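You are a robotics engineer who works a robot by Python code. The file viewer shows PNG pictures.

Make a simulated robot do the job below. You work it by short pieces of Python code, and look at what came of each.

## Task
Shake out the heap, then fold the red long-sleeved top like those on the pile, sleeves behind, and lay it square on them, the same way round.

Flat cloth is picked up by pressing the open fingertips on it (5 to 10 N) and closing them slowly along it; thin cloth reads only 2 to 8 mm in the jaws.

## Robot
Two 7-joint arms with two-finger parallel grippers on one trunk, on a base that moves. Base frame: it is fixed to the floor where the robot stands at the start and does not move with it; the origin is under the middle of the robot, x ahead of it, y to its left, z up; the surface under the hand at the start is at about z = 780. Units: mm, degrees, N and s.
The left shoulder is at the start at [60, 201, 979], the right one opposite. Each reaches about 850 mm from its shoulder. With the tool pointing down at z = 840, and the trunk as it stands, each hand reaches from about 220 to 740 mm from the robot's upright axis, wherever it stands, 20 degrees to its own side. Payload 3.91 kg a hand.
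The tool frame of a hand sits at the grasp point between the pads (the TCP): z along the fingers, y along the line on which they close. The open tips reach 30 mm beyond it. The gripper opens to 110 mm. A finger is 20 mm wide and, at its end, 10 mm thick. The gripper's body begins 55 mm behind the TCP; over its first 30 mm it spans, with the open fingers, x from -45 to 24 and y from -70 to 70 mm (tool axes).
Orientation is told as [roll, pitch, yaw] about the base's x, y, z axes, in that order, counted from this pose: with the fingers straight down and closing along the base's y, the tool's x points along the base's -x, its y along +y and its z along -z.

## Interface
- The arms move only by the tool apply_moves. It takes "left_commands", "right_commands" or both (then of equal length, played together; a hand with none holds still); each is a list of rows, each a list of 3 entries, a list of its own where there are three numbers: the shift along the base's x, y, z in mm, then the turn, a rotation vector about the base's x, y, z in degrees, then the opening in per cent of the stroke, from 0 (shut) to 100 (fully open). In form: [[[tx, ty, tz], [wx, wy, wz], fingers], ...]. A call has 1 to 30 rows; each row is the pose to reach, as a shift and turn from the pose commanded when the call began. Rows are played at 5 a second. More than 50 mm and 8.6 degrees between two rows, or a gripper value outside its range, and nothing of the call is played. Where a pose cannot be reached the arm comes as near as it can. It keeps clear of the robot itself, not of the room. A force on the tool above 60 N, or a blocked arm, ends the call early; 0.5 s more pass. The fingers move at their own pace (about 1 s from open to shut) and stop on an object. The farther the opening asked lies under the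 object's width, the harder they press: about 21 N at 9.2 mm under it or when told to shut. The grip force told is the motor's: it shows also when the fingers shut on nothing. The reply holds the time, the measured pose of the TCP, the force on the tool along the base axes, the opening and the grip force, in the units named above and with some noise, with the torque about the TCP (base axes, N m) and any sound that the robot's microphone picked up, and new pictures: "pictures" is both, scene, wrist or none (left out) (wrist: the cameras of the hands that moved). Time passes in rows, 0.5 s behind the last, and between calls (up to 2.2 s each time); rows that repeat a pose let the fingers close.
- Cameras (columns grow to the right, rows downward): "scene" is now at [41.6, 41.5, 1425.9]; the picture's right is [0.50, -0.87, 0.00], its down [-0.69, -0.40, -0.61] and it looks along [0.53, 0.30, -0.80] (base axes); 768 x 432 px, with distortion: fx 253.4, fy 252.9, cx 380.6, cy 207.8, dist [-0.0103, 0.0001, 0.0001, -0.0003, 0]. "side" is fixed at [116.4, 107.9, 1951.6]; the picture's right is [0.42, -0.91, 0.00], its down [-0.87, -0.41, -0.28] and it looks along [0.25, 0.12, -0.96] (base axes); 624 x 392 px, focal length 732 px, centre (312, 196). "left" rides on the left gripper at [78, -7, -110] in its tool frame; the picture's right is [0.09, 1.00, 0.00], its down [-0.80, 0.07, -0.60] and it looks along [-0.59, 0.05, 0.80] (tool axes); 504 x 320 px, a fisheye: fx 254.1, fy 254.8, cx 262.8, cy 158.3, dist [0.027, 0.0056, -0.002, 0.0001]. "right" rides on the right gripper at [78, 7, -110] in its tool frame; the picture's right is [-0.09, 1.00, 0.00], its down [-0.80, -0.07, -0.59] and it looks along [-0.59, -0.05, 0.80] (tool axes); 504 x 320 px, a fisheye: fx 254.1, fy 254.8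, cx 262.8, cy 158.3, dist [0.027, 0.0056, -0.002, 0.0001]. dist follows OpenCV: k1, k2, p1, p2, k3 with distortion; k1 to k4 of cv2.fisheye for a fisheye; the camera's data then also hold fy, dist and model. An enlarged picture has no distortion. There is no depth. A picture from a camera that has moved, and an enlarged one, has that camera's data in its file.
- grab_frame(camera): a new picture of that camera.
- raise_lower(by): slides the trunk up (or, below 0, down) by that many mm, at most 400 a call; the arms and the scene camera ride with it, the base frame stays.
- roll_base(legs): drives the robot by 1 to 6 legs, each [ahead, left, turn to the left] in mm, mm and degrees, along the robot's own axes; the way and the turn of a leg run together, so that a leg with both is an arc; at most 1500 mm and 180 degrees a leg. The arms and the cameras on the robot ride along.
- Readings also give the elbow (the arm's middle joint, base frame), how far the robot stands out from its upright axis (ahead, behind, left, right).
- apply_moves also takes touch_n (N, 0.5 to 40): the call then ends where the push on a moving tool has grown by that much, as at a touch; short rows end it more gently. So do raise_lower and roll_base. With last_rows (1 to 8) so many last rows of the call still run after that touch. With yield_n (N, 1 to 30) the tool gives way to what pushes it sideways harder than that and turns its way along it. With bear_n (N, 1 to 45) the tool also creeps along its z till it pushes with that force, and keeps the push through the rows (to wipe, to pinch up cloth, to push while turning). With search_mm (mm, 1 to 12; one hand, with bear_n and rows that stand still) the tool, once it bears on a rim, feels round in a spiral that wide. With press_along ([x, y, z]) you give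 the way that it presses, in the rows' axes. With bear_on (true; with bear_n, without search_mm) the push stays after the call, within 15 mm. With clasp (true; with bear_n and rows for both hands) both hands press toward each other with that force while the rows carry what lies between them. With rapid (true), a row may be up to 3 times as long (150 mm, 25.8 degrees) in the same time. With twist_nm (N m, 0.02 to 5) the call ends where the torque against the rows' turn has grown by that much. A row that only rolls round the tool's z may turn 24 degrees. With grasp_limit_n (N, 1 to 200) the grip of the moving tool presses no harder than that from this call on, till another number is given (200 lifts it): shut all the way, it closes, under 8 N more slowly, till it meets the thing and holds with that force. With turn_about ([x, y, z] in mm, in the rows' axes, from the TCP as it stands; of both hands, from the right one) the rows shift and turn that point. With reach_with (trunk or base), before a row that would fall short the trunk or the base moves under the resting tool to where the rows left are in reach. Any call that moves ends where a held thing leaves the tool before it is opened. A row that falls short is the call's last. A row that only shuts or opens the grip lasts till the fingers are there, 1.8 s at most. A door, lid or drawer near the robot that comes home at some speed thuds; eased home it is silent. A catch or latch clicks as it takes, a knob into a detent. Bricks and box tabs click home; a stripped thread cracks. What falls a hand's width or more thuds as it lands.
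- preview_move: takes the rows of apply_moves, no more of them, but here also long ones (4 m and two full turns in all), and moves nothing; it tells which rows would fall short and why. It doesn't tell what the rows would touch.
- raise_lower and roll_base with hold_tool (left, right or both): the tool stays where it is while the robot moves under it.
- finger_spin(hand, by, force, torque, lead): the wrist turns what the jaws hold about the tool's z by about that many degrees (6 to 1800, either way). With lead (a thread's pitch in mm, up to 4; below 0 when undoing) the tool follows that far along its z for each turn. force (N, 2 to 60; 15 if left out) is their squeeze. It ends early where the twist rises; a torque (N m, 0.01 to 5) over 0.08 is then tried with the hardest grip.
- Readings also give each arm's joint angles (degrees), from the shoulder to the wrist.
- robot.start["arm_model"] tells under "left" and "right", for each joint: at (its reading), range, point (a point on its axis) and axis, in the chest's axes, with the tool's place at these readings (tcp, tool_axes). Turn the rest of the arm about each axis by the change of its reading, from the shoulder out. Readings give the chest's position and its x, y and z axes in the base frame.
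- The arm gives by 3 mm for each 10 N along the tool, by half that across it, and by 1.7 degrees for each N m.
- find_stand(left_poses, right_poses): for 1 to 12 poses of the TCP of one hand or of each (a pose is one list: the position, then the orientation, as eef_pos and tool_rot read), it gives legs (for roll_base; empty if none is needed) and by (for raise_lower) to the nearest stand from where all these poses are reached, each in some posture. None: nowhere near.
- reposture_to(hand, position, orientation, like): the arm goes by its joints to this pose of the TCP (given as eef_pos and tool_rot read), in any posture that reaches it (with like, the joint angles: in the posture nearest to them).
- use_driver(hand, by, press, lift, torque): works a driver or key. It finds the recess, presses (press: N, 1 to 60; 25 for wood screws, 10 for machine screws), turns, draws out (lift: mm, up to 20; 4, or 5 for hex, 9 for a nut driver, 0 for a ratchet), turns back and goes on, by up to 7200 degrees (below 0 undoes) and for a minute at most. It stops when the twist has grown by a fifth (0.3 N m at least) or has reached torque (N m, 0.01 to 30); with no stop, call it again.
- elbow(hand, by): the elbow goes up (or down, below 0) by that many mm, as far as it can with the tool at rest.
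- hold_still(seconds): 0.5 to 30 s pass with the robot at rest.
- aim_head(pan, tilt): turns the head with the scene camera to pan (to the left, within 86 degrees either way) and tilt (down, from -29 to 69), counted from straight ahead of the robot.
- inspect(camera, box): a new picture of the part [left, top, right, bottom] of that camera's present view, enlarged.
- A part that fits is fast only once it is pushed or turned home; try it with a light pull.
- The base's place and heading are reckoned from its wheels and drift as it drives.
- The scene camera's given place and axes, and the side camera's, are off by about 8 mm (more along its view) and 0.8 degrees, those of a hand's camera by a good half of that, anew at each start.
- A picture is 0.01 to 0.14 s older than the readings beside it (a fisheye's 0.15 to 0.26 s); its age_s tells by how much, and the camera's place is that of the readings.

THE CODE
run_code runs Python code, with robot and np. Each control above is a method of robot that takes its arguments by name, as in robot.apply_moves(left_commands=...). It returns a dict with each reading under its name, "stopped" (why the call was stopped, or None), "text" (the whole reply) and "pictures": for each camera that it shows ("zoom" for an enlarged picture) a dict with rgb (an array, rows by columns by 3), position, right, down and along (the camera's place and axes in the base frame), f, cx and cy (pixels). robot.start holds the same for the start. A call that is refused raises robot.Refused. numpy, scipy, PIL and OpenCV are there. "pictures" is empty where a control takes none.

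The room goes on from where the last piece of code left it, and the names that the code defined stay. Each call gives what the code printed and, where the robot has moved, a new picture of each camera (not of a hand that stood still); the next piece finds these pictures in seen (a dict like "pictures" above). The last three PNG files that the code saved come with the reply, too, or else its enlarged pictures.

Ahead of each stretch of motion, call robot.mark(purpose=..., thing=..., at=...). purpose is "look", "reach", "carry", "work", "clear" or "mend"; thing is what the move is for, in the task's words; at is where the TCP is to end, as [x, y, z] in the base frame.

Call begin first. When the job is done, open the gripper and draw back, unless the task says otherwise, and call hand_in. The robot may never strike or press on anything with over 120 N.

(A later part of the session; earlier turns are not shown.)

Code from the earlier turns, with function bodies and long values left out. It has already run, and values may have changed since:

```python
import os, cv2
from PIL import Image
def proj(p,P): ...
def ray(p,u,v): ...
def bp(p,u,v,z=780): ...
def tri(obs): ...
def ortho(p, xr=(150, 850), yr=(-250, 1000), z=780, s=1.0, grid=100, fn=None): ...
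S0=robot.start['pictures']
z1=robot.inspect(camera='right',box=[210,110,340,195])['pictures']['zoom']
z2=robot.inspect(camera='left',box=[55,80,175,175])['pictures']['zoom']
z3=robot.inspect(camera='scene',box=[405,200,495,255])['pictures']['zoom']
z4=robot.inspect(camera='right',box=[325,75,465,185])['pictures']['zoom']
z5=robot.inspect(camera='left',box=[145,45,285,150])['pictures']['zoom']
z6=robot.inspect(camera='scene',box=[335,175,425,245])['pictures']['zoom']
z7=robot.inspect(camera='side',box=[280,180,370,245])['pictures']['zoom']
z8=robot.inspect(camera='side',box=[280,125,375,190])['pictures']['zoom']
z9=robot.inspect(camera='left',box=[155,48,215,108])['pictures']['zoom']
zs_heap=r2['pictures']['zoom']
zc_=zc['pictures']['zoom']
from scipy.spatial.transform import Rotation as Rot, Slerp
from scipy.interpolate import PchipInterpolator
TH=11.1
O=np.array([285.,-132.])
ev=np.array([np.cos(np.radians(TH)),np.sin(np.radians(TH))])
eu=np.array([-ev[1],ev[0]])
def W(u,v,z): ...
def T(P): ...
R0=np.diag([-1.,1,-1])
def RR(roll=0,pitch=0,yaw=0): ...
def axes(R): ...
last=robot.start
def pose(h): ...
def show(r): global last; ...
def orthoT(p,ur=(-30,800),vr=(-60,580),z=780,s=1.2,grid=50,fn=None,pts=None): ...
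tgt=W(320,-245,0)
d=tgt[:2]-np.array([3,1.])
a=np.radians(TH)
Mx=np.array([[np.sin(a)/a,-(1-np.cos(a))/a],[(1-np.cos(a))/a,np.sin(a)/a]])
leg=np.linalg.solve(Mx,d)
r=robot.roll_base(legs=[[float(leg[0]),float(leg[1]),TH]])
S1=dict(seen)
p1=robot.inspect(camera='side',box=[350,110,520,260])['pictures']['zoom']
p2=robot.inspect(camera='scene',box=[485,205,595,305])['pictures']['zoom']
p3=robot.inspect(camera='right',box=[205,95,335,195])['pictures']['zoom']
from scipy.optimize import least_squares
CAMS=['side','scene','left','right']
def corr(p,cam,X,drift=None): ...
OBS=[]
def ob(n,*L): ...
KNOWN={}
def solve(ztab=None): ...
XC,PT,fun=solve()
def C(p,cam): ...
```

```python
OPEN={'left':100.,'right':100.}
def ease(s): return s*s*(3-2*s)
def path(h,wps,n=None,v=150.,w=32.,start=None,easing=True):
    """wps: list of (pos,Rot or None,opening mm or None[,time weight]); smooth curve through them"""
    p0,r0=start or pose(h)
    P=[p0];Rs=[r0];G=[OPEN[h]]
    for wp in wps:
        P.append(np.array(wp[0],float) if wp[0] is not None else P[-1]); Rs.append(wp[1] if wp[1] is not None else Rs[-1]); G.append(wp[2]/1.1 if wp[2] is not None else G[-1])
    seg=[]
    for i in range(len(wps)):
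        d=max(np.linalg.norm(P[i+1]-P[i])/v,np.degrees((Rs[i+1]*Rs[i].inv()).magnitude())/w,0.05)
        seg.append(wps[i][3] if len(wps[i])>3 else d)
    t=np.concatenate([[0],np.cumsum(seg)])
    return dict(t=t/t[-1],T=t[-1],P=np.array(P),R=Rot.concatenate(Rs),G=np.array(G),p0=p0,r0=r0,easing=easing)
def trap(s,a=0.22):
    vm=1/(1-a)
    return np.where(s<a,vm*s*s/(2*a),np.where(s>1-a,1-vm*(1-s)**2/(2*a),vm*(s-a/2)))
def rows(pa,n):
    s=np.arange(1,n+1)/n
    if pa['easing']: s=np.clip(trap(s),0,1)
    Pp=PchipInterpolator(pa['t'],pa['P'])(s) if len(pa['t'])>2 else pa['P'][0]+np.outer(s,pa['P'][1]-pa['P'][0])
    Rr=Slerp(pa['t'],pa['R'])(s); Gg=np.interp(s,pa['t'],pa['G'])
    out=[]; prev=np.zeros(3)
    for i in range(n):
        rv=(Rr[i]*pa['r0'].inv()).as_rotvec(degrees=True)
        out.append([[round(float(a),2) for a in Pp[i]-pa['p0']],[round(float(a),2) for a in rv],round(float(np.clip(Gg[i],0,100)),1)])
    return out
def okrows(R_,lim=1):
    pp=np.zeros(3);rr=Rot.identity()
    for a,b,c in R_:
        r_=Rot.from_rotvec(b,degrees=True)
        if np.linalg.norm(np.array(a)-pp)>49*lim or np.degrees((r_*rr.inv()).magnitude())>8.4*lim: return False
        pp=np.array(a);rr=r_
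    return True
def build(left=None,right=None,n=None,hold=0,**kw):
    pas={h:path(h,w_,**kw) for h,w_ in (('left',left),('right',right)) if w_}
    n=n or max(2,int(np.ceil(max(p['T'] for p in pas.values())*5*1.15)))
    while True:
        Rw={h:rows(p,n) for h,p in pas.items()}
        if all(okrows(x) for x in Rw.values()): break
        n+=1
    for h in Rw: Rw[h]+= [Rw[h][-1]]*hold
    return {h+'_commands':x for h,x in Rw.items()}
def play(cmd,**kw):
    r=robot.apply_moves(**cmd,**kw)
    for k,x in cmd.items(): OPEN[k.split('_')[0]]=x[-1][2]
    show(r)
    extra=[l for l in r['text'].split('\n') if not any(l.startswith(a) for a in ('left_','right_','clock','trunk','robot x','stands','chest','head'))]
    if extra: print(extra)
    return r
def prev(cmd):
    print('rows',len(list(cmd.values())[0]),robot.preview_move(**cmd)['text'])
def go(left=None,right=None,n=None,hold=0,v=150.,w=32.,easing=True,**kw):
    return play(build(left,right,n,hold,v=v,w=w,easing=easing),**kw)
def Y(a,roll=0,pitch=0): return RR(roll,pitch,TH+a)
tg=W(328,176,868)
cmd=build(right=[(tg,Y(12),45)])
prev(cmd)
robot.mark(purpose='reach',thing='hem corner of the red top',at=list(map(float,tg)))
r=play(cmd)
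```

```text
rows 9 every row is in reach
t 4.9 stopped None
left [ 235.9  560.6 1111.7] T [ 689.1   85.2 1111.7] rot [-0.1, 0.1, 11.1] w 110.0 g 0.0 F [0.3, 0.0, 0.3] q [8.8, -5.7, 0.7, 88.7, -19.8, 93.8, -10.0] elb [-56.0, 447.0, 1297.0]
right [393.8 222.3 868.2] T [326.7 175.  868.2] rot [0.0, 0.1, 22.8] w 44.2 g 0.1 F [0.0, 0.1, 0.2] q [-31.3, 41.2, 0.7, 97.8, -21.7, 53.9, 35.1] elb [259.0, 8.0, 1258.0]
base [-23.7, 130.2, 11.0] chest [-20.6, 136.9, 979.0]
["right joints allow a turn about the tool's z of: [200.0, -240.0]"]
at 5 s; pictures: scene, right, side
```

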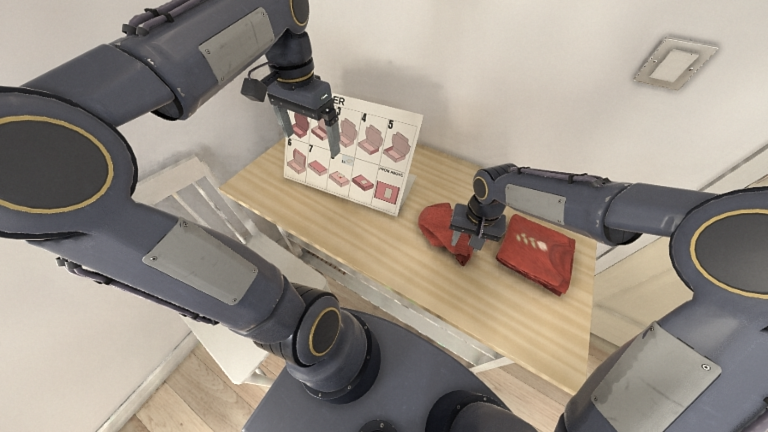

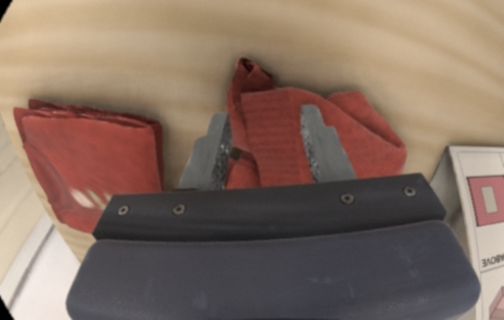

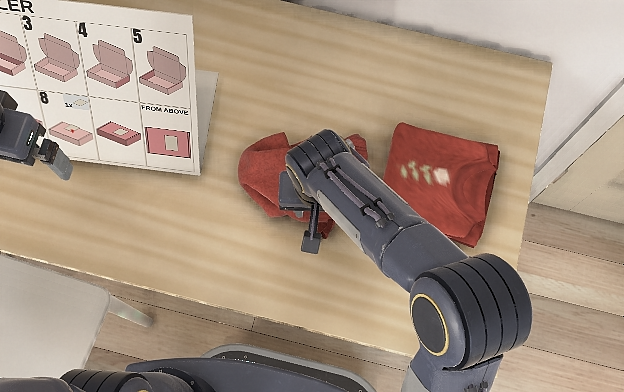

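```python
S2=dict(seen)
q1=robot.inspect(camera='right',box=[205,45,325,165])['pictures']['zoom']
q2=robot.inspect(camera='scene',box=[410,205,500,275])['pictures']['zoom']
q3=robot.inspect(camera='left',box=[60,60,160,150])['pictures']['zoom']
print(proj(C(q1,'right'),PT['A']),proj(C(q1,'right'),PT['C']))
def tips(h,r=None):
    r=r or last; p=np.array(r[h+'_eef_pos']); A=axes(RR(*r[h+'_tool_rot'])); w=r[h+'_width']/2
    return np.array([p+A@np.array([x,s*w,30]) for s in (-1,1) for x in (-7,7)])
print(proj(C(q1,'right'),tips('right')),proj(C(q2,'scene'),tips('right')))
```

```text
[177.10905882 237.89944665] [356.54150517 205.67658321]
[[121.05084547 401.40430001]
 [106.80312773 327.27898674]
 [384.62497228 381.00652522]
 [384.23243621 304.66413356]] [[508.85393899 254.04865239]
 [505.38675816 282.82810391]
 [401.83205008 224.26725113]
 [397.09211122 252.31773026]]
at 5 s; pictures: 025_zoom.png, 026_zoom.png, 027_zoom.png
```

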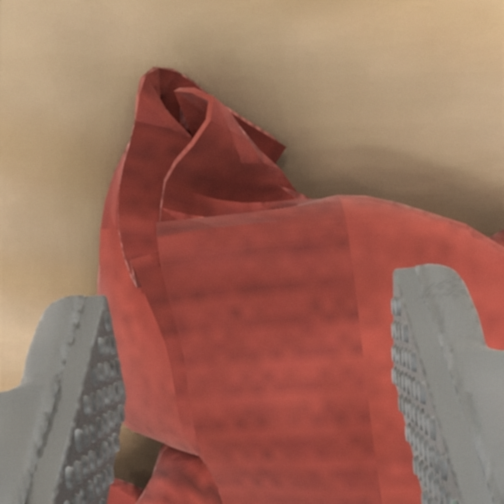

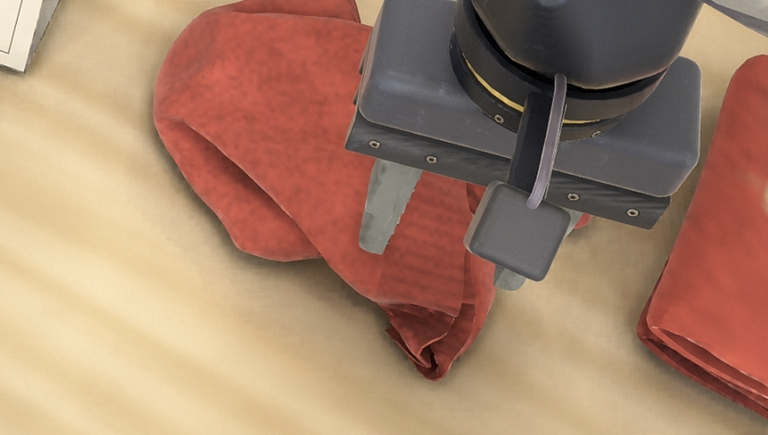

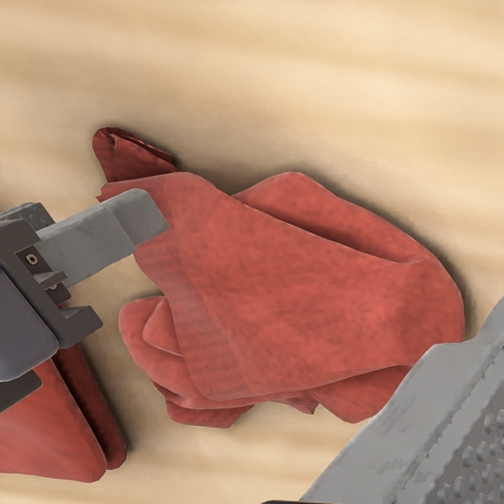

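```python
q4=robot.inspect(camera='right',box=[222,54,284,122])['pictures']['zoom']
q5=robot.inspect(camera='scene',box=[445,240,480,270])['pictures']['zoom']
def enh(p,fn,box=None,k=2,g=0.6):
    im=p['rgb']
    if box: im=im[box[1]:box[3],box[0]:box[2]]
    im=cv2.resize(im,None,fx=k,fy=k,interpolation=cv2.INTER_CUBIC)
    lab=cv2.cvtColor(im,cv2.COLOR_RGB2LAB); lab[...,0]=cv2.createCLAHE(4.0,(4,4)).apply(lab[...,0])
    Image.fromarray(cv2.cvtColor(lab,cv2.COLOR_LAB2RGB)).save(fn)
enh(q4,'a.png',k=1.8); enh(q5,'b.png',k=1.6); enh(z7,'c.png',box=[180,150,420,380],k=3.5)
```

```text
at 5 s; pictures: a.png, b.png, c.png
```

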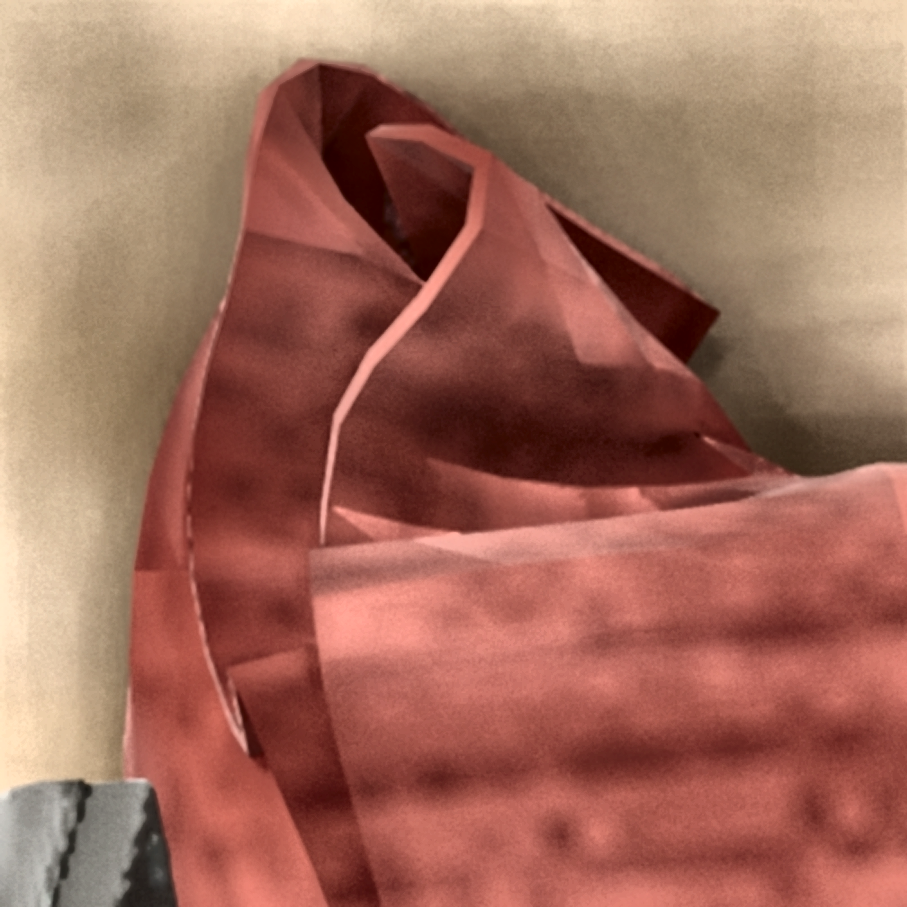

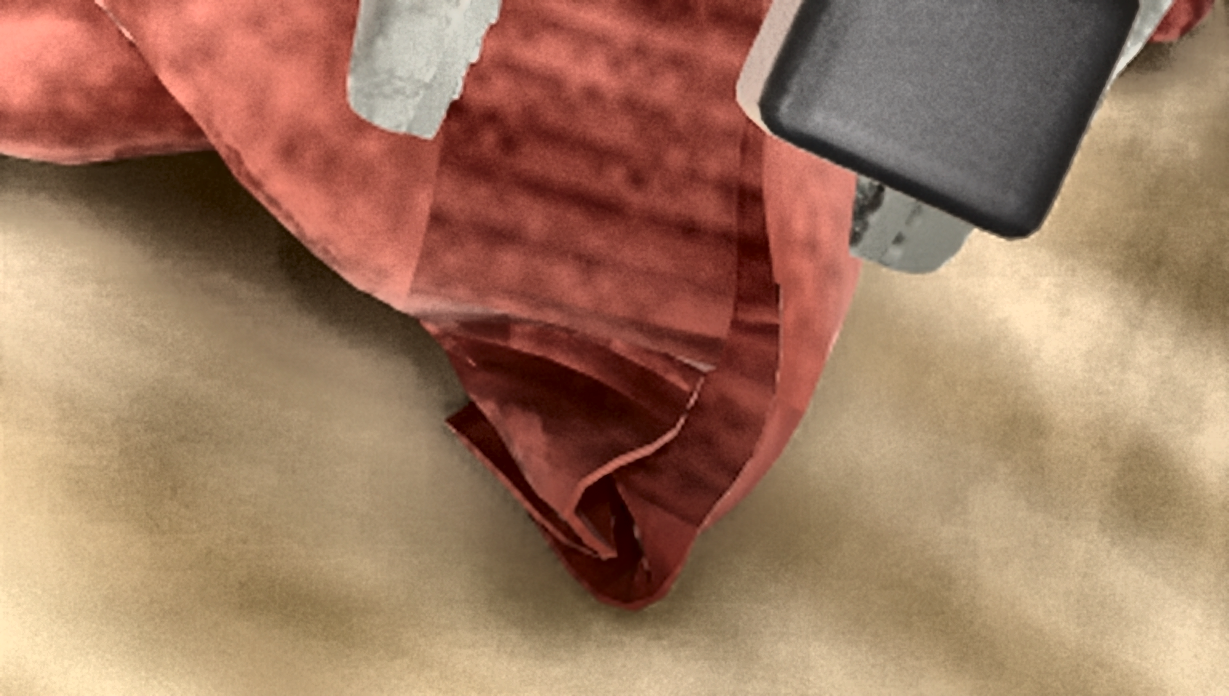

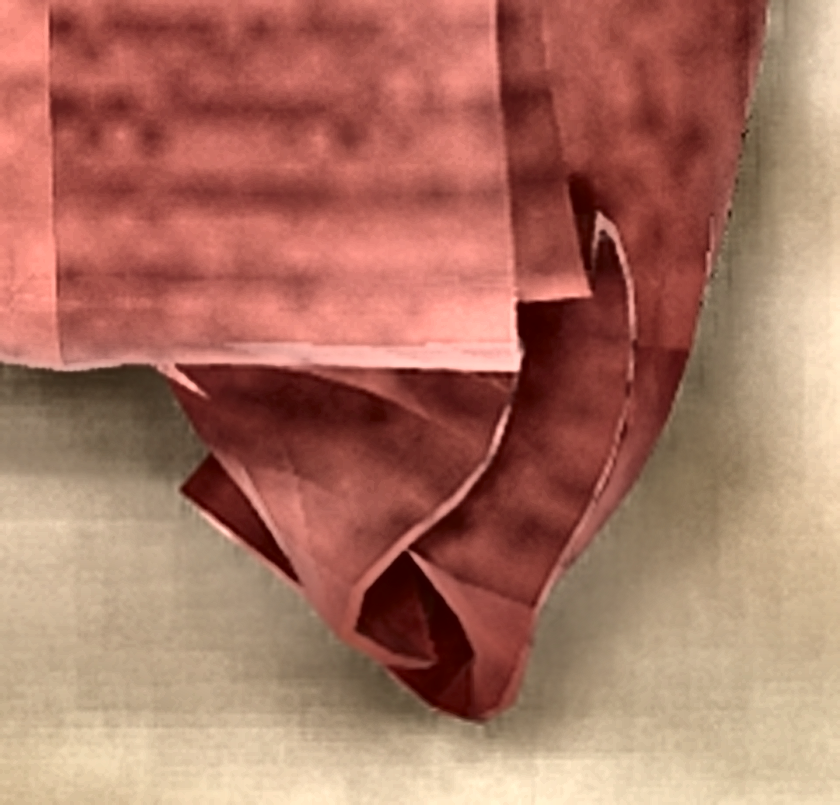

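```python
ob('A',(q4,'right',1,311/1.8,548/1.8),(q5,'scene',1,715/1.6,368/1.6))
ob('C',(q1,'right',1,341,198),(q5,'scene',1,408/1.6,311/1.6))
ob('A2',(q4,'right',1,228/1.8,668/1.8),(q5,'scene',1,778/1.6,325/1.6),(z7,'side',1,180+592/3.5,150+297/3.5),(z9,'left',0,115,224))
ob('Cf',(q4,'right',1,719/1.8,313/1.8),(q5,'scene',1,445/1.6,419/1.6),(z7,'side',1,180+180/3.5,150+490/3.5),(z9,'left',0,241,108))
ob('Cg',(q4,'right',1,245/1.8,232/1.8),(q5,'scene',1,698/1.6,527/1.6),(z7,'side',1,180+535/3.5,150+608/3.5))
ob('Ch',(q4,'right',1,133/1.8,570/1.8),(z7,'side',1,180+688/3.5,150+350/3.5))
ob('Ci',(q4,'right',1,245/1.8,745/1.8),(q5,'scene',1,778/1.6,285/1.6),(z7,'side',1,180+600/3.5,150+213/3.5))
XC,PT,fun=solve()
print(np.round(XC[:24].reshape(4,6),2),np.round(XC[24:27],2))
for n in PT: print(n,np.round(PT[n],1),T(PT[n]))
print(np.round(np.hypot(*fun[:2*len(OBS)].reshape(-1,2).T),1))
print(proj(C(q1,'right'),tips('right')),proj(C(q2,'scene'),tips('right')))
orthoT(C(zs_heap,'side'),ur=(250,510),vr=(120,390),z=803,s=3,grid=20,fn='heap.png');
```

```text
[[ 0.61 -0.15 -0.54  0.01  0.31  0.1 ]
 [ 3.51  6.1   5.07 -0.44  0.21 -0.2 ]
 [ 0.42  5.65 -1.55 -0.24 -0.3   0.04]
 [-1.34  1.77  0.42  0.22 -0.49  0.09]] [-0.17  1.32 -0.11]
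A [394.5 202.6 801.7] [307.3 171.8 801.7]
A2 [401.  199.5 806. ] [303.  177.6 806. ]
B [496.6 258.3 833. ] [342.2 282.8 833. ]
C [380.9 234.9 796.9] [341.6 164.7 796.9]
Cf [379.8 224.1 780.1] [331.2 161.6 780.1]
Cg [379.7 194.2 793.9] [301.9 155.7 793.9]
Ch [404.  192.3 789.3] [295.3 179.2 789.3]
Ci [407.4 201.8 802.4] [304.  184.3 802.4]
E [503.7 -25.1 812.4] [ 62.8 235.2 812.4]
F [596.3 -11.4 806.8] [ 58.4 328.7 806.8]
G [456.5 -28.6 808.8] [ 68.5 188.2 808.8]
H [458.8 -29.6 783.9] [ 67.  190.3 783.9]
I [382.9 434.9 777. ] [537.4 205.2 777. ]
J [567.2 492.6 775.1] [558.6 397.1 775.1]
K [ 283.6 -140.   774.8] [ -7.6  -2.9 774.8]
M [ 528.5  479.7 1039.1] [ 553.3  356.7 1039.1]
N [252.9 835.7 776.1] [955.8 154.8 776.1]
P [ 81.4 960.1 774.8] [1110.9   10.5  774.8]
Q [630.4  -0.  811.1] [ 63.  364.4 811.1]
Rr [438.5 139.9 810.6] [237.3 202.9 810.6]
[0.9 0.2 0.4 0.3 0.2 3.6 0.  0.  0.2 1.3 0.3 0.7 1.6 1.5 0.6 0.6 1.2 1.6
 0.5 0.6 0.1 0.8 0.5 0.4 0.1 0.5 0.7 1.9 0.5 2.9 0.3 0.9 0.7 0.7 0.6 0.3
 1.5 2.2 0.6 0.  0.1 0.5 1.  0.8 0.7 0.2 0.2 0.2 0.1 0.1 0.4 0.7 0.4 1.1
 0.5 0.4 1.2 0.2 0.4 0.2 0.2 0.3 0.4 0.3 0.7 0.1 0.4 0.2 0.  0.  0.2 0.7
 0.1]
[[130.44482229 388.36242096]
 [116.15588049 313.15049466]
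 [395.43860762 367.13938745]
 [395.07006102 289.46368398]] [[495.92721748 249.38728858]
 [492.41006647 278.03636677]
 [389.44096766 220.02385317]
 [384.66266177 247.95734433]]
at 5 s; pictures: heap.png
```

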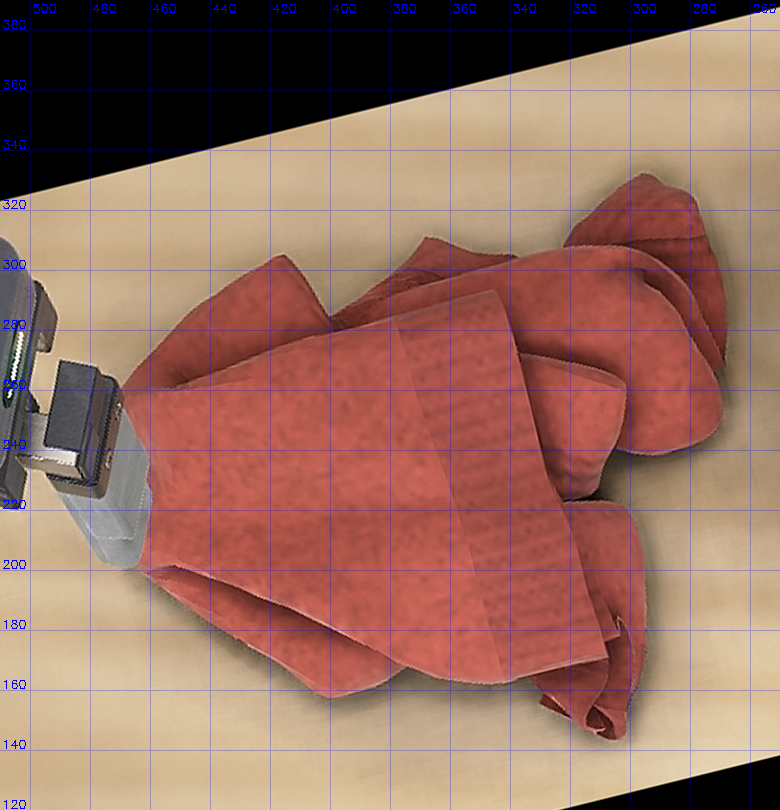

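```python
TOBS=[]  # picture, cam, stand, u, v, tcp, axes, half opening, side(+1/-1 along tool y), xsign
def tob(p,cam,st,u,v,r,h,s,xs=1): TOBS.append((p,cam,st,u,v,np.array(r[h+'_eef_pos']),axes(RR(*r[h+'_tool_rot'])),r[h+'_width']/2,s,xs))
tob(q1,'right',1,107,296,last,'right',-1); tob(q1,'right',1,393,269,last,'right',1)
tob(q2,'scene',1,382,254,last,'right',1); tob(q2,'scene',1,497,286,last,'right',-1)
tob(z6,'scene',0,569,313,robot.start,'right',1)
tob(z3,'scene',0,69,201,robot.start,'right',1); tob(z3,'scene',0,526,418,robot.start,'right',-1)
tob(z4,'right',0,77,199,robot.start,'right',1)
tob(z5,'left',0,153,277,robot.start,'left',-1); tob(z9,'left',0,241,437,robot.start,'left',-1)
def solve(ztab=None):
    names=sorted(set(o[0] for o in OBS))
    P0=[tri([(o[1],o[4],o[5]) for o in OBS if o[0]==n])[0] for n in names]
    x0=np.concatenate([np.zeros(27),np.ravel(P0),[8,0]])
    def res(x):
        out=[]; P={n:x[27+3*i:30+3*i] for i,n in enumerate(names)}
        for n,p,cam,st,u,v in OBS:
            q=corr(p,cam,x,x[24:27] if st==0 else None)
            sig=max(1.5,0.5*p['f']/254) if p['f']>800 or (cam!='side' and p['f']>300) else 1.0
            out+=list((proj(q,P[n])-[u,v])/sig)
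        for p,cam,st,u,v,t,A,w,s,xs in TOBS:
            q=corr(p,cam,x); sig=max(1.5,0.7*p['f']/254)
            out+=list((proj(q,t+A@np.array([xs*x[-2],s*(w+x[-1]),30]))-[u,v])/sig)
        for i,(a,b) in enumerate([(6,.6),(6,.6),(3.5,.35),(3.5,.35)]):
            out+=list(x[6*i:6*i+3]/a)+list(x[6*i+3:6*i+6]/b)
        out+=list(x[24:27]/[4,4,.4])+[(x[-2]-8)/2,x[-1]/1]
        out+=[(P['K'][2]-P['P'][2])/1,(P['K'][2]+1-P['J'][2])/1.5,(P['K'][2]-(ztab or 780))/(0.5 if ztab else 5)]
        return np.array(out)
    s=least_squares(res,x0,loss='soft_l1')
    return s.x,{n:s.x[27+3*i:30+3*i] for i,n in enumerate(names)},s.fun
XC,PT,fun=solve()
print(np.round(XC[:24].reshape(4,6),2),np.round(XC[24:27],2),XC[-2:])
for n in PT: print(n,np.round(PT[n],1),T(PT[n]))
print(np.round(np.hypot(*fun[:2*(len(OBS)+len(TOBS))].reshape(-1,2).T),1))
```

```text
[[ 0.64 -0.3   0.98  0.07  0.27  0.11]
 [ 3.36  8.03  6.81 -0.16  0.27 -0.26]
 [-1.8   5.88 -1.68 -0.4  -0.2   0.07]
 [-0.54  3.69 -0.21  0.24 -0.51  0.18]] [-0.51  2.65 -0.1 ] [8.465029   0.57360678]
A [394.7 203.7 804.6] [308.3 172.3 804.6]
A2 [401.2 200.6 808.9] [304.  178.  808.9]
B [496.6 259.3 835.5] [343.3 283.  835.5]
C [381.3 235.8 799.7] [342.4 165.3 799.7]
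Cf [380.2 225.1 783.1] [332.1 162.1 783.1]
Cg [380.2 195.4 796.3] [302.9 156.4 796.3]
Ch [404.3 193.4 792. ] [296.3 179.7 792. ]
Ci [407.7 202.9 805. ] [305.  184.9 805. ]
E [503.7 -23.  814.7] [ 64.9 235.6 814.7]
F [596.   -9.4 809.2] [ 60.4 328.8 809.2]
G [456.7 -26.4 811. ] [ 70.6 188.8 811. ]
H [459.  -27.3 786.3] [ 69.2 190.9 786.3]
I [383.  434.6 781.3] [537.1 205.3 781.3]
J [567.1 492.8 778.4] [558.8 397.1 778.4]
K [ 284.  -136.7  778. ] [ -4.4  -1.9 778. ]
M [ 528.8  480.  1040.3] [ 553.6  357.1 1040.3]
N [253.8 833.3 779.2] [953.3 155.2 779.2]
P [ 83.3 956.9 778. ] [1107.4   11.7  778. ]
Q [630.    1.9 813.8] [ 65.  364.4 813.8]
Rr [438.3 141.5 813.7] [238.9 203.1 813.7]
[0.9 0.3 0.4 0.3 0.2 3.5 0.  0.  0.2 1.3 0.5 0.7 1.7 1.5 0.7 0.6 1.1 1.6
 0.5 0.5 0.1 0.8 0.5 0.5 0.1 0.6 0.6 1.7 0.6 3.1 0.3 0.8 0.7 0.7 0.6 0.2
 1.4 2.  0.9 0.1 0.2 0.4 1.  0.9 0.7 0.3 0.2 0.2 0.1 0.2 0.6 0.8 0.5 1.
 0.6 0.4 1.3 0.2 0.5 0.2 0.2 0.3 0.3 0.3 0.7 0.1 0.3 0.2 0.  0.  0.2 0.7
 0.2 0.6 0.1 0.2 0.8 0.7 0.4 0.6 0.9 0.1 0.1]
at 5 s; pictures: none, as the robot has not moved
```

```python
tg=W(346,184,822)
robot.mark(purpose='reach',thing='hem corner of the red top',at=list(map(float,tg)))
go(right=[(W(343,183,848),Y(12),40),(tg,Y(12),40)],v=80)
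def pinch(hs,f=5,n=6,pre=1):
    cmd={}
    for h in hs:
        g=OPEN[h]
        cmd[h+'_commands']=[[[0,0,0],[0,0,0],g]]*pre+[[[0,0,0],[0,0,0],round(g*(1-(i+1)/n),1)] for i in range(n)]+[[[0,0,0],[0,0,0],0]]
    return play(cmd,bear_n=f)
robot.mark(purpose='work',thing='pinch the hem corner of the red top',at=list(map(float,W(346,184,815))))
r=pinch(['right'])
```

```text
t 6.1 stopped None
left [ 235.8  560.6 1111.7] T [ 689.1   85.1 1111.7] rot [-0.1, 0.1, 11.1] w 110.0 g 0.1 F [0.0, 0.2, 0.2] q [8.8, -5.7, 0.7, 88.7, -19.8, 93.8, -10.0] elb [-56.0, 447.0, 1297.0]
right [398.5 243.1 823.6] T [346.2 183.6 823.6] rot [0.1, -0.3, 23.3] w 40.0 g 0.0 F [0.1, -0.5, 3.6] q [-31.6, 48.5, -0.2, 95.9, -22.9, 48.3, 36.5] elb [278.0, 38.0, 1235.0]
base [-23.7, 130.2, 11.0] chest [-20.6, 137.0, 979.1]
["right joints allow a turn about the tool's z of: [200.0, -240.0]"]
t 13.4 stopped None
left [ 235.7  560.7 1111.7] T [ 689.2   85.  1111.7] rot [-0.1, 0.1, 11.1] w 110.0 g 0.1 F [0.2, 0.1, 0.4] q [8.8, -5.6, 0.7, 88.7, -19.8, 93.8, -10.0] elb [-56.0, 447.0, 1297.0]
right [398.8 243.  820.6] T [346.1 183.9 820.6] rot [0.2, -0.2, 23.4] w 7.0 g 2.6 F [-1.3, -0.3, 4.7] q [-31.4, 48.9, -0.1, 95.8, -22.9, 48.0, 36.3] elb [280.0, 39.0, 1234.0]
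base [-23.7, 130.2, 11.0] chest [-20.8, 136.9, 979.1]
["right joints allow a turn about the tool's z of: [200.0, -240.0]"]
at 13 s; pictures: scene, right, side
```

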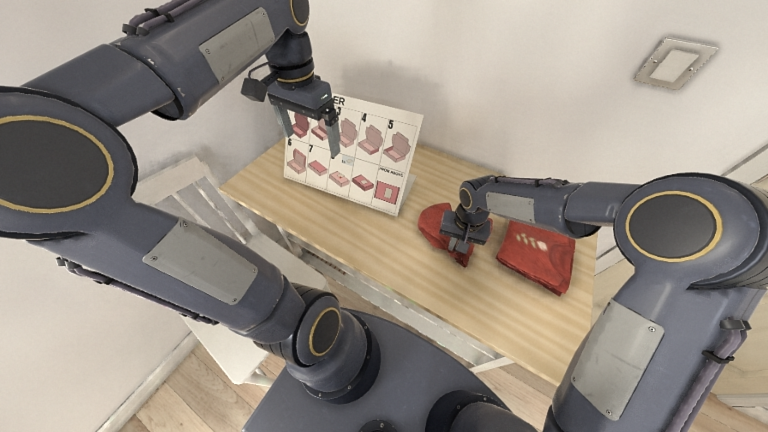

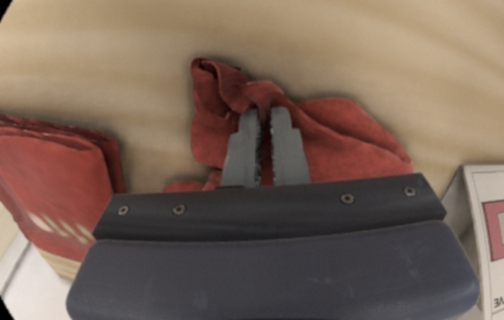

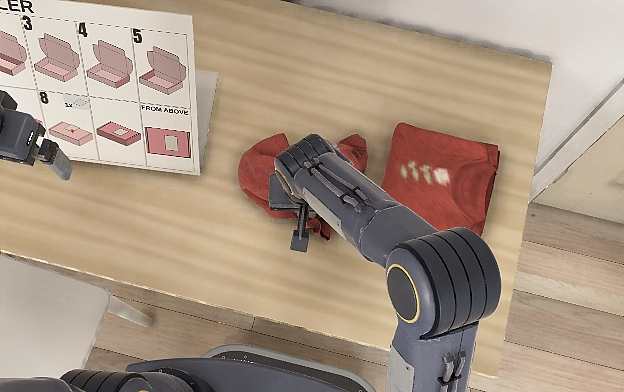

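```python
tg=W(340,190,1160)
cmd=build(right=[(W(346,184,832),Y(12),0,0.5),(W(350,190,930),Y(25),0),(tg,Y(80),0)],v=130)
prev(cmd)
robot.mark(purpose='work',thing='lift the heap by its hem corner',at=list(map(float,tg)))
r=play(cmd)
```

```text
rows 18 every row is in reach
t 17.5 stopped None
left [ 235.9  560.6 1111.7] T [ 689.1   85.2 1111.7] rot [-0.1, 0.1, 11.1] w 110.0 g 0.1 F [0.1, 0.0, 0.3] q [8.8, -5.7, 0.7, 88.7, -19.8, 93.8, -10.0] elb [-56.0, 447.0, 1297.0]
right [ 406.4  238.6 1158.5] T [ 340.3  190.5 1158.5] rot [0.2, 0.2, 91.1] w 4.2 g 21.4 F [-0.1, -0.5, -0.5] q [-32.7, 36.2, 18.6, 52.7, -24.9, 107.3, -34.9] elb [239.0, -10.0, 1273.0]
base [-23.7, 130.2, 11.0] chest [-20.5, 136.9, 979.0]
["right joints allow a turn about the tool's z of: [220.0, -150.0]"]
at 17 s; pictures: scene, right, side
```

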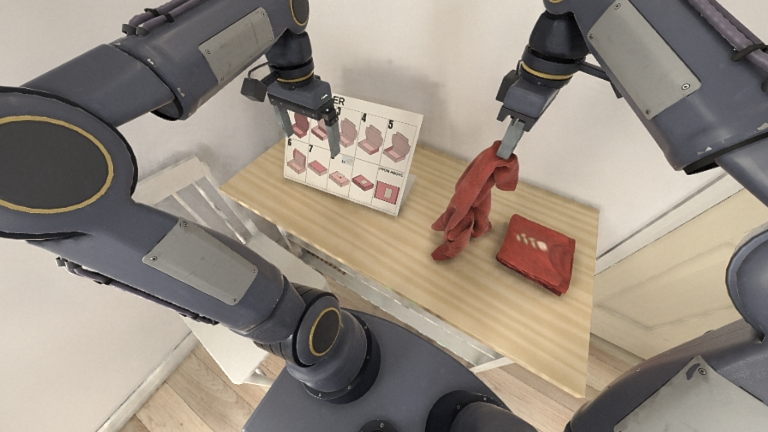

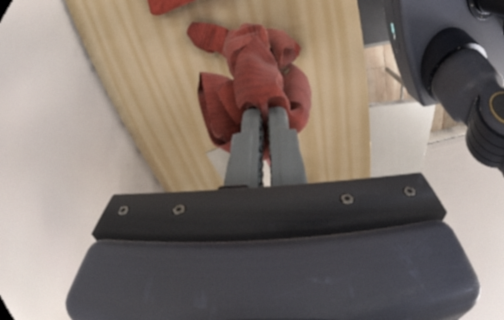

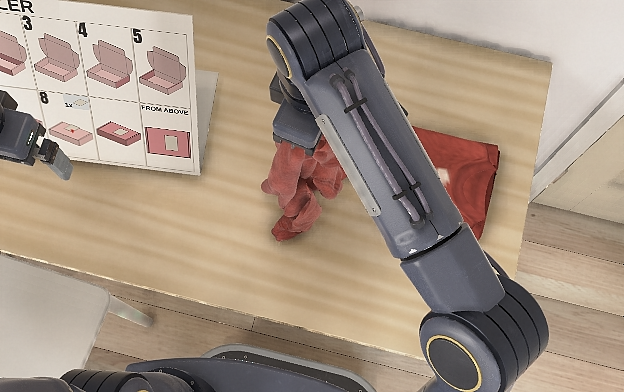

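```python
S3=dict(seen)
def Z(cam,box): return robot.inspect(camera=cam,box=[int(b) for b in box])['pictures']['zoom']
a1=Z('scene',[400,125,560,275]); a2=Z('side',[240,125,370,250]); a3=Z('right',[175,10,335,170])
```

```text
at 19 s; pictures: 036_zoom.png, 037_zoom.png, 038_zoom.png
```

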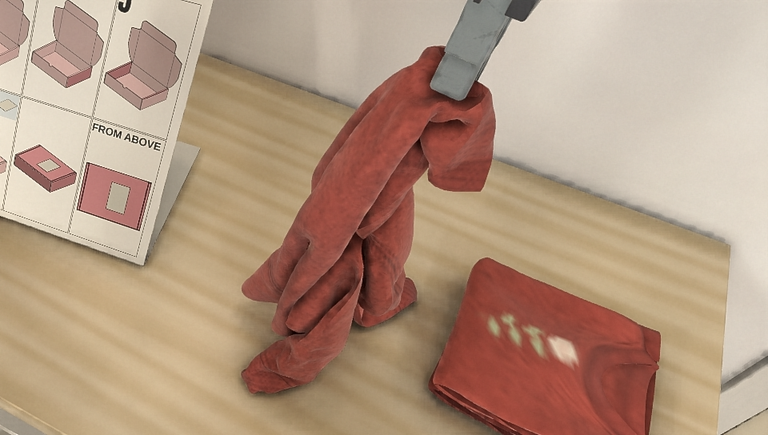

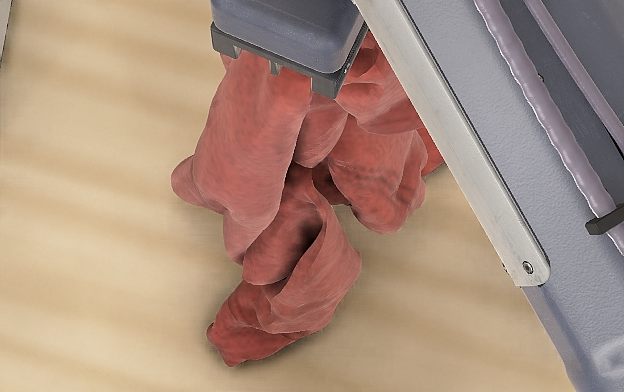

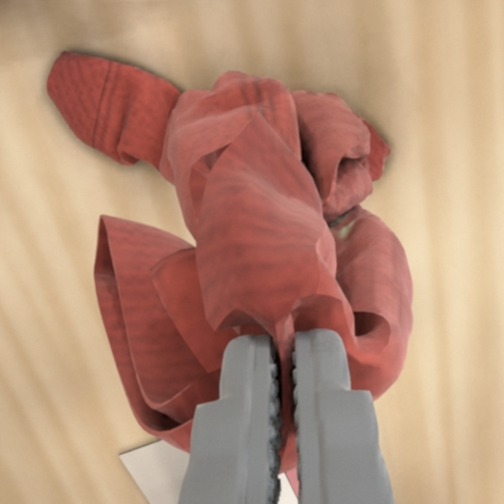

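```python
fl=robot.grab_frame(camera='left')['pictures']['left']
print(proj(C(fl,'left'),np.array([W(340,190,1130),W(340,190,950),W(340,190,780)])))
a4=Z('left',[0,70,140,260]); a5=Z('scene',[455,130,535,200]); a6=Z('right',[190,65,270,160])
Image.fromarray(a4['rgb']).save('a.png');Image.fromarray(a5['rgb']).save('b.png');Image.fromarray(a6['rgb']).save('c.png')
```

```text
[[-32.72069659 210.25631315]
 [ 43.24577346 129.9751088 ]
 [ 94.59285675  87.99966585]]
at 19 s; pictures: a.png, b.png, c.png
```

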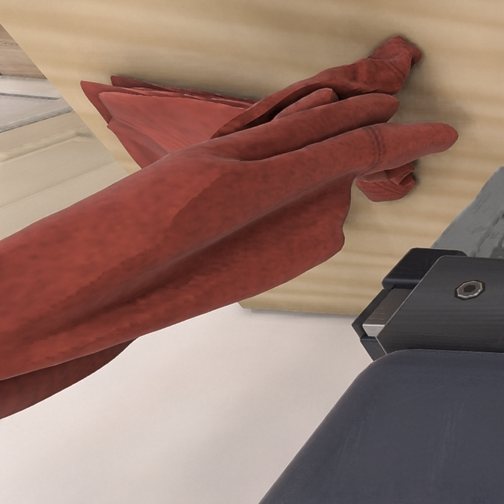

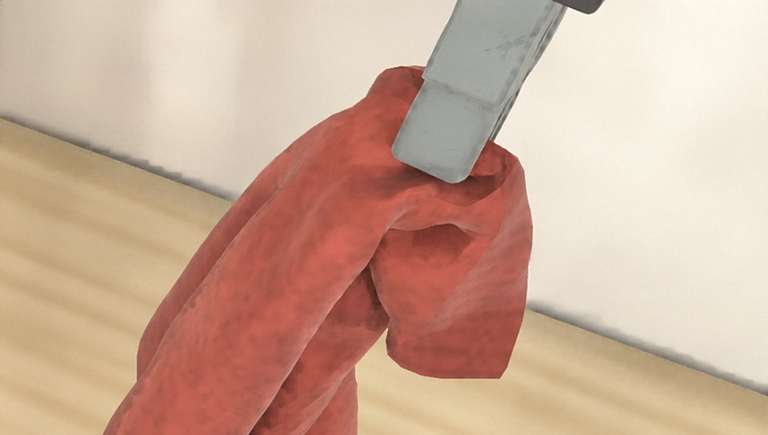

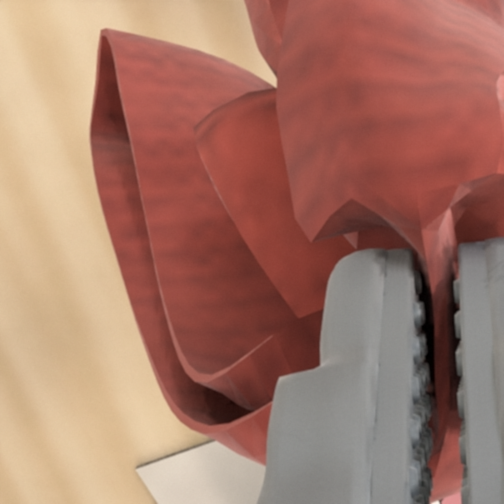

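```python
b1=Z('left',[55,65,135,135]); b2=Z('scene',[422,195,502,265]); b3=Z('side',[255,160,345,248])
enh(b1,'a.png',k=1.8);enh(b2,'b.png',k=1.5);enh(b3,'c.png',k=1.8)
```

```text
at 19 s; pictures: a.png, b.png, c.png
```

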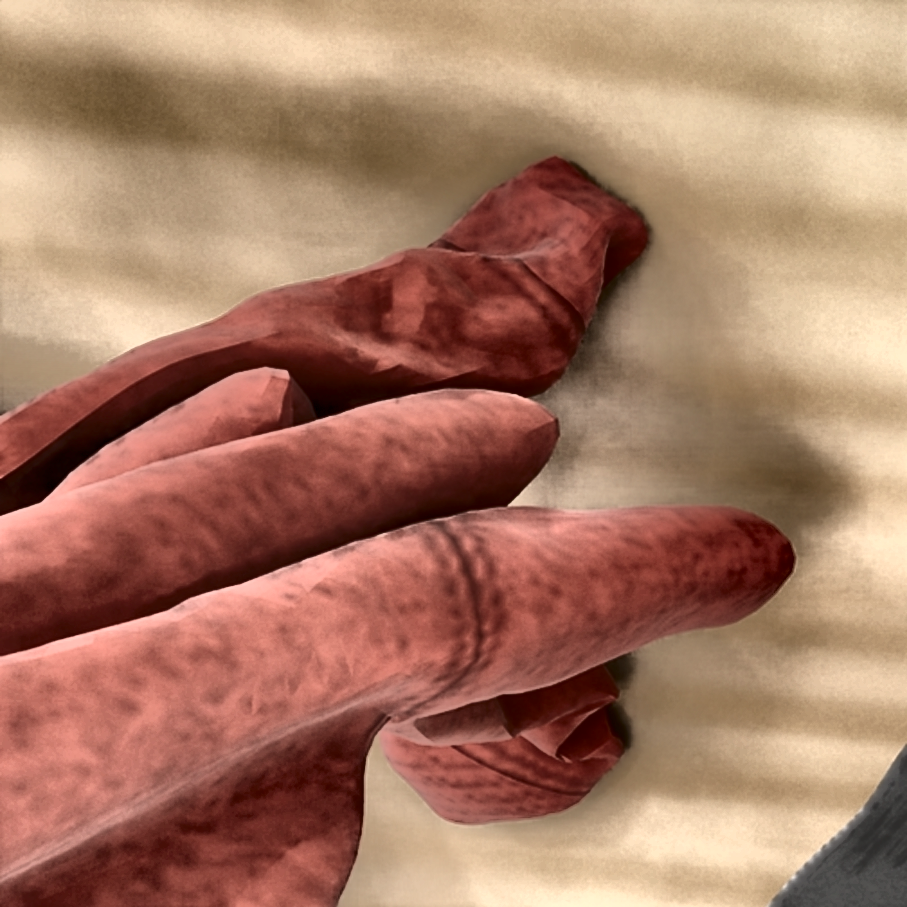

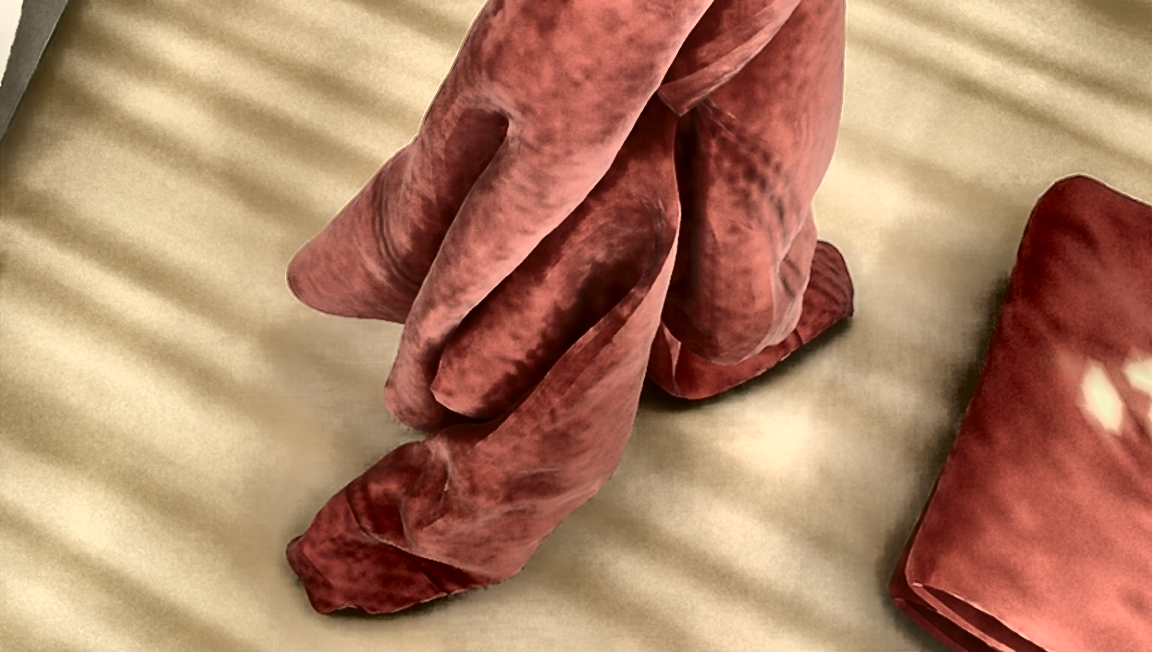

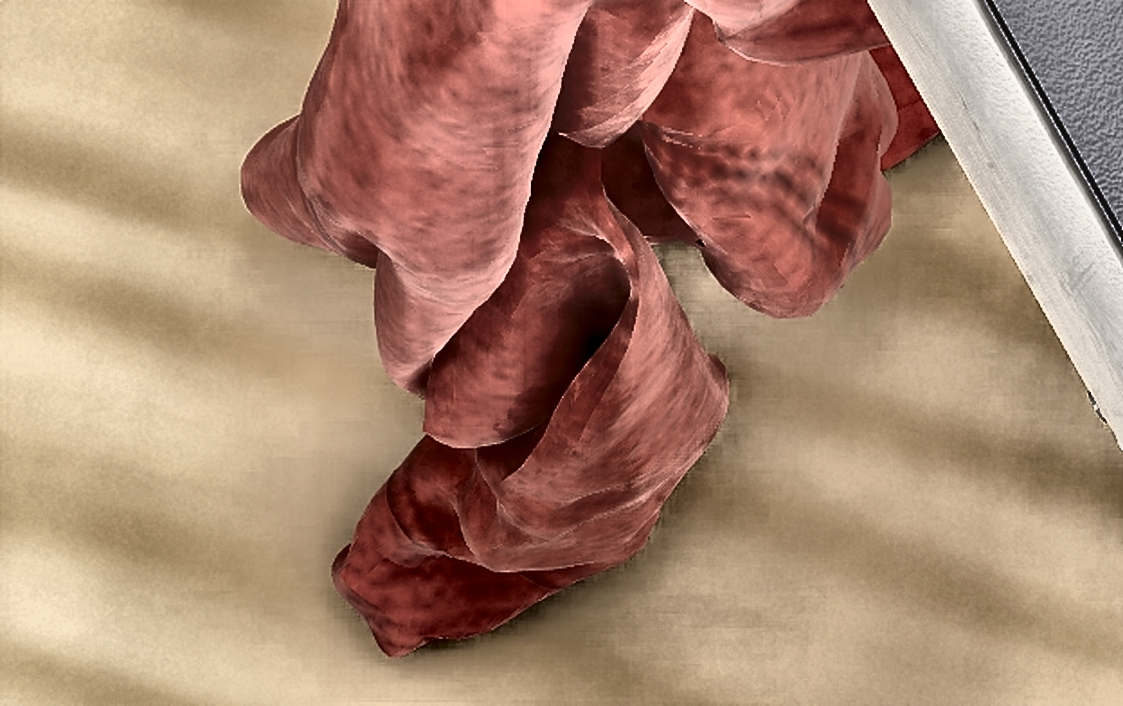

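```python
A6=C(a6,'right'); A4=C(a4,'left'); A1=C(a1,'scene')
im=a4['rgb'].copy(); im1=a1['rgb'].copy()
for (u,v),col in (((103,28),(0,255,0)),((197,127),(0,0,255)),((200,380),(255,255,0))):
    d=ray(A6,u,v)
    for z in range(900,1140,20):
        P=bp(A6,u,v,z)
        for I,cam in ((im,A4),(im1,A1)):
            q=proj(cam,P); cv2.circle(I,(int(q[0]),int(q[1])),2,col,-1); cv2.putText(I,str(z),(int(q[0]),int(q[1])),0,0.3,col,1)
        if z%60==0: print((u,v),T(P))
Image.fromarray(im).resize((900,900)).save('a.png'); Image.fromarray(im1).save('b.png')
print('near corner',T(tri([(A1,482,190),(C(a3,'right'),256,112)])[0]),tri([(A1,482,190),(C(a3,'right'),256,112)])[1])
print('collar pt',T(tri([(A1,243,292),(A4,458,135),(C(a2,'side'),171,180)])[0]))
```

```text
(103, 28) [343.3 290.  900. ]
(103, 28) [331.1 270.9 960. ]
(103, 28) [ 318.9  251.8 1020. ]
(103, 28) [ 306.7  232.7 1080. ]
(197, 127) [377.7 274.9 900. ]
(197, 127) [359.9 258.2 960. ]
(197, 127) [ 342.2  241.6 1020. ]
(197, 127) [ 324.4  224.9 1080. ]
(200, 380) [460.2 306.8 900. ]
(200, 380) [429.2 285.  960. ]
(200, 380) [ 398.1  263.1 1020. ]
(200, 380) [ 367.   241.3 1080. ]
near corner [ 296.4  186.4 1061.7] [0.3991136318102599, 0.3991136318102678]
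collar pt [428.1 208.4 816. ]
at 19 s; pictures: a.png, b.png
```

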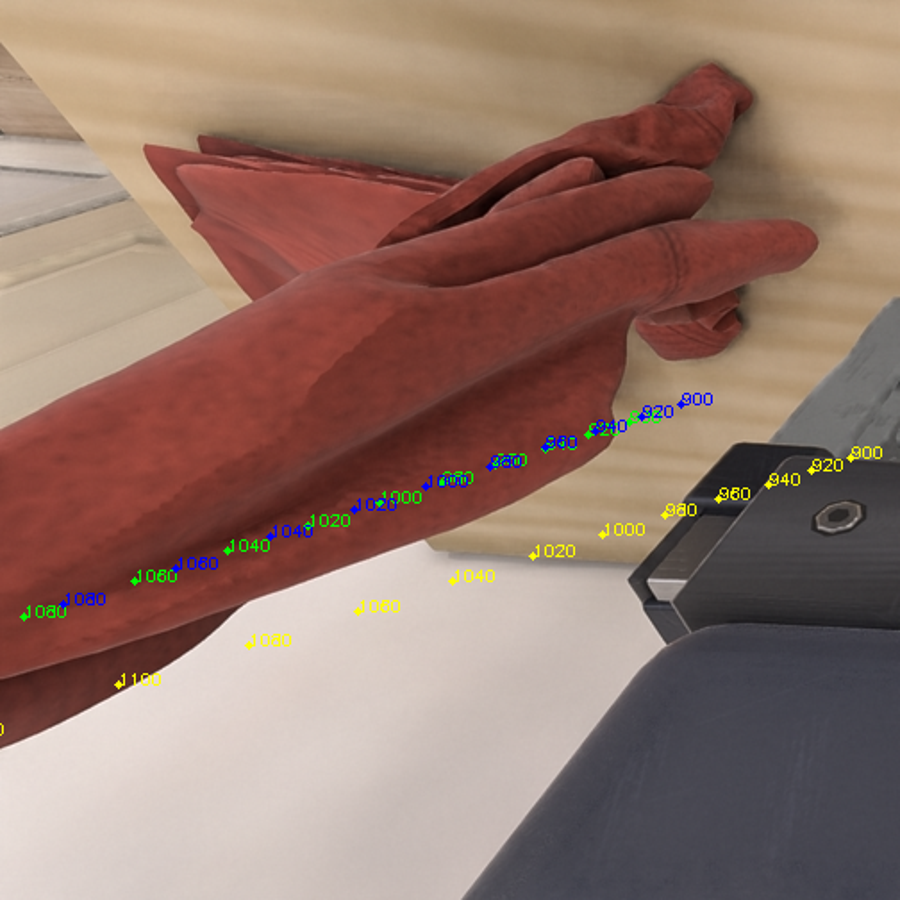

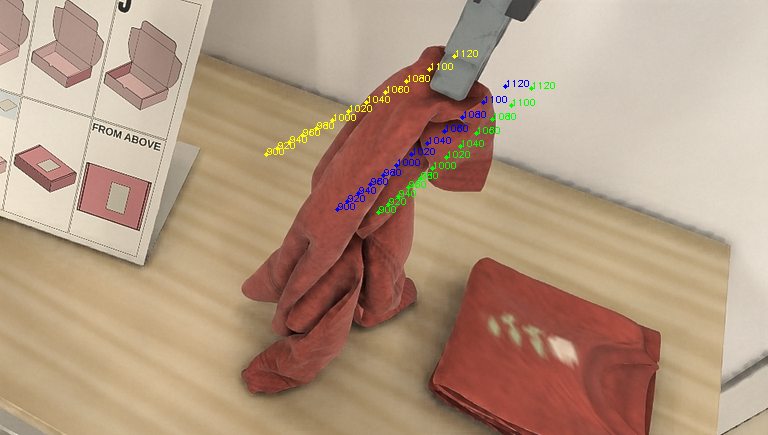

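```python
EV=np.array([ev[0],ev[1],0]); EU=np.array([eu[0],eu[1],0]); EZ=np.array([0,0,1.])
def about(ax,a): return Rot.from_rotvec(np.array(ax)/np.linalg.norm(ax)*a,degrees=True)
robot.mark(purpose='work',thing='lift the heap clear of the table',at=list(map(float,W(340,190,1323))))
r=robot.raise_lower(by=165); show(r)
RL=about(EV,-60)*Y(-90)
tg=W(490,200,1255)
cmd=build(right=[(W(335,190,1322),Y(170),0)],left=[(tg,RL,60)])
prev(cmd)
```

```text
t 21.8 stopped None
left [ 236.1  561.2 1275.9] T [ 689.6   85.5 1275.9] rot [-0.1, 0.1, 11.2] w 110.0 g 0.0 F [0.1, 0.1, 0.2] q [9.2, -5.7, 0.9, 88.8, -19.7, 93.7, -10.1] elb [-56.0, 447.0, 1462.0]
right [ 406.6  238.7 1322.3] T [ 340.4  190.7 1322.3] rot [0.2, 0.2, 91.0] w 4.2 g 20.6 F [-0.1, -0.3, -0.7] q [-32.3, 36.1, 19.3, 53.1, -25.2, 107.1, -34.6] elb [240.0, -11.0, 1437.0]
base [-23.7, 130.2, 11.0] chest [-20.2, 137.2, 1144.2]
rows 19 every row is in reach
at 22 s; pictures: scene, right, left, side
```

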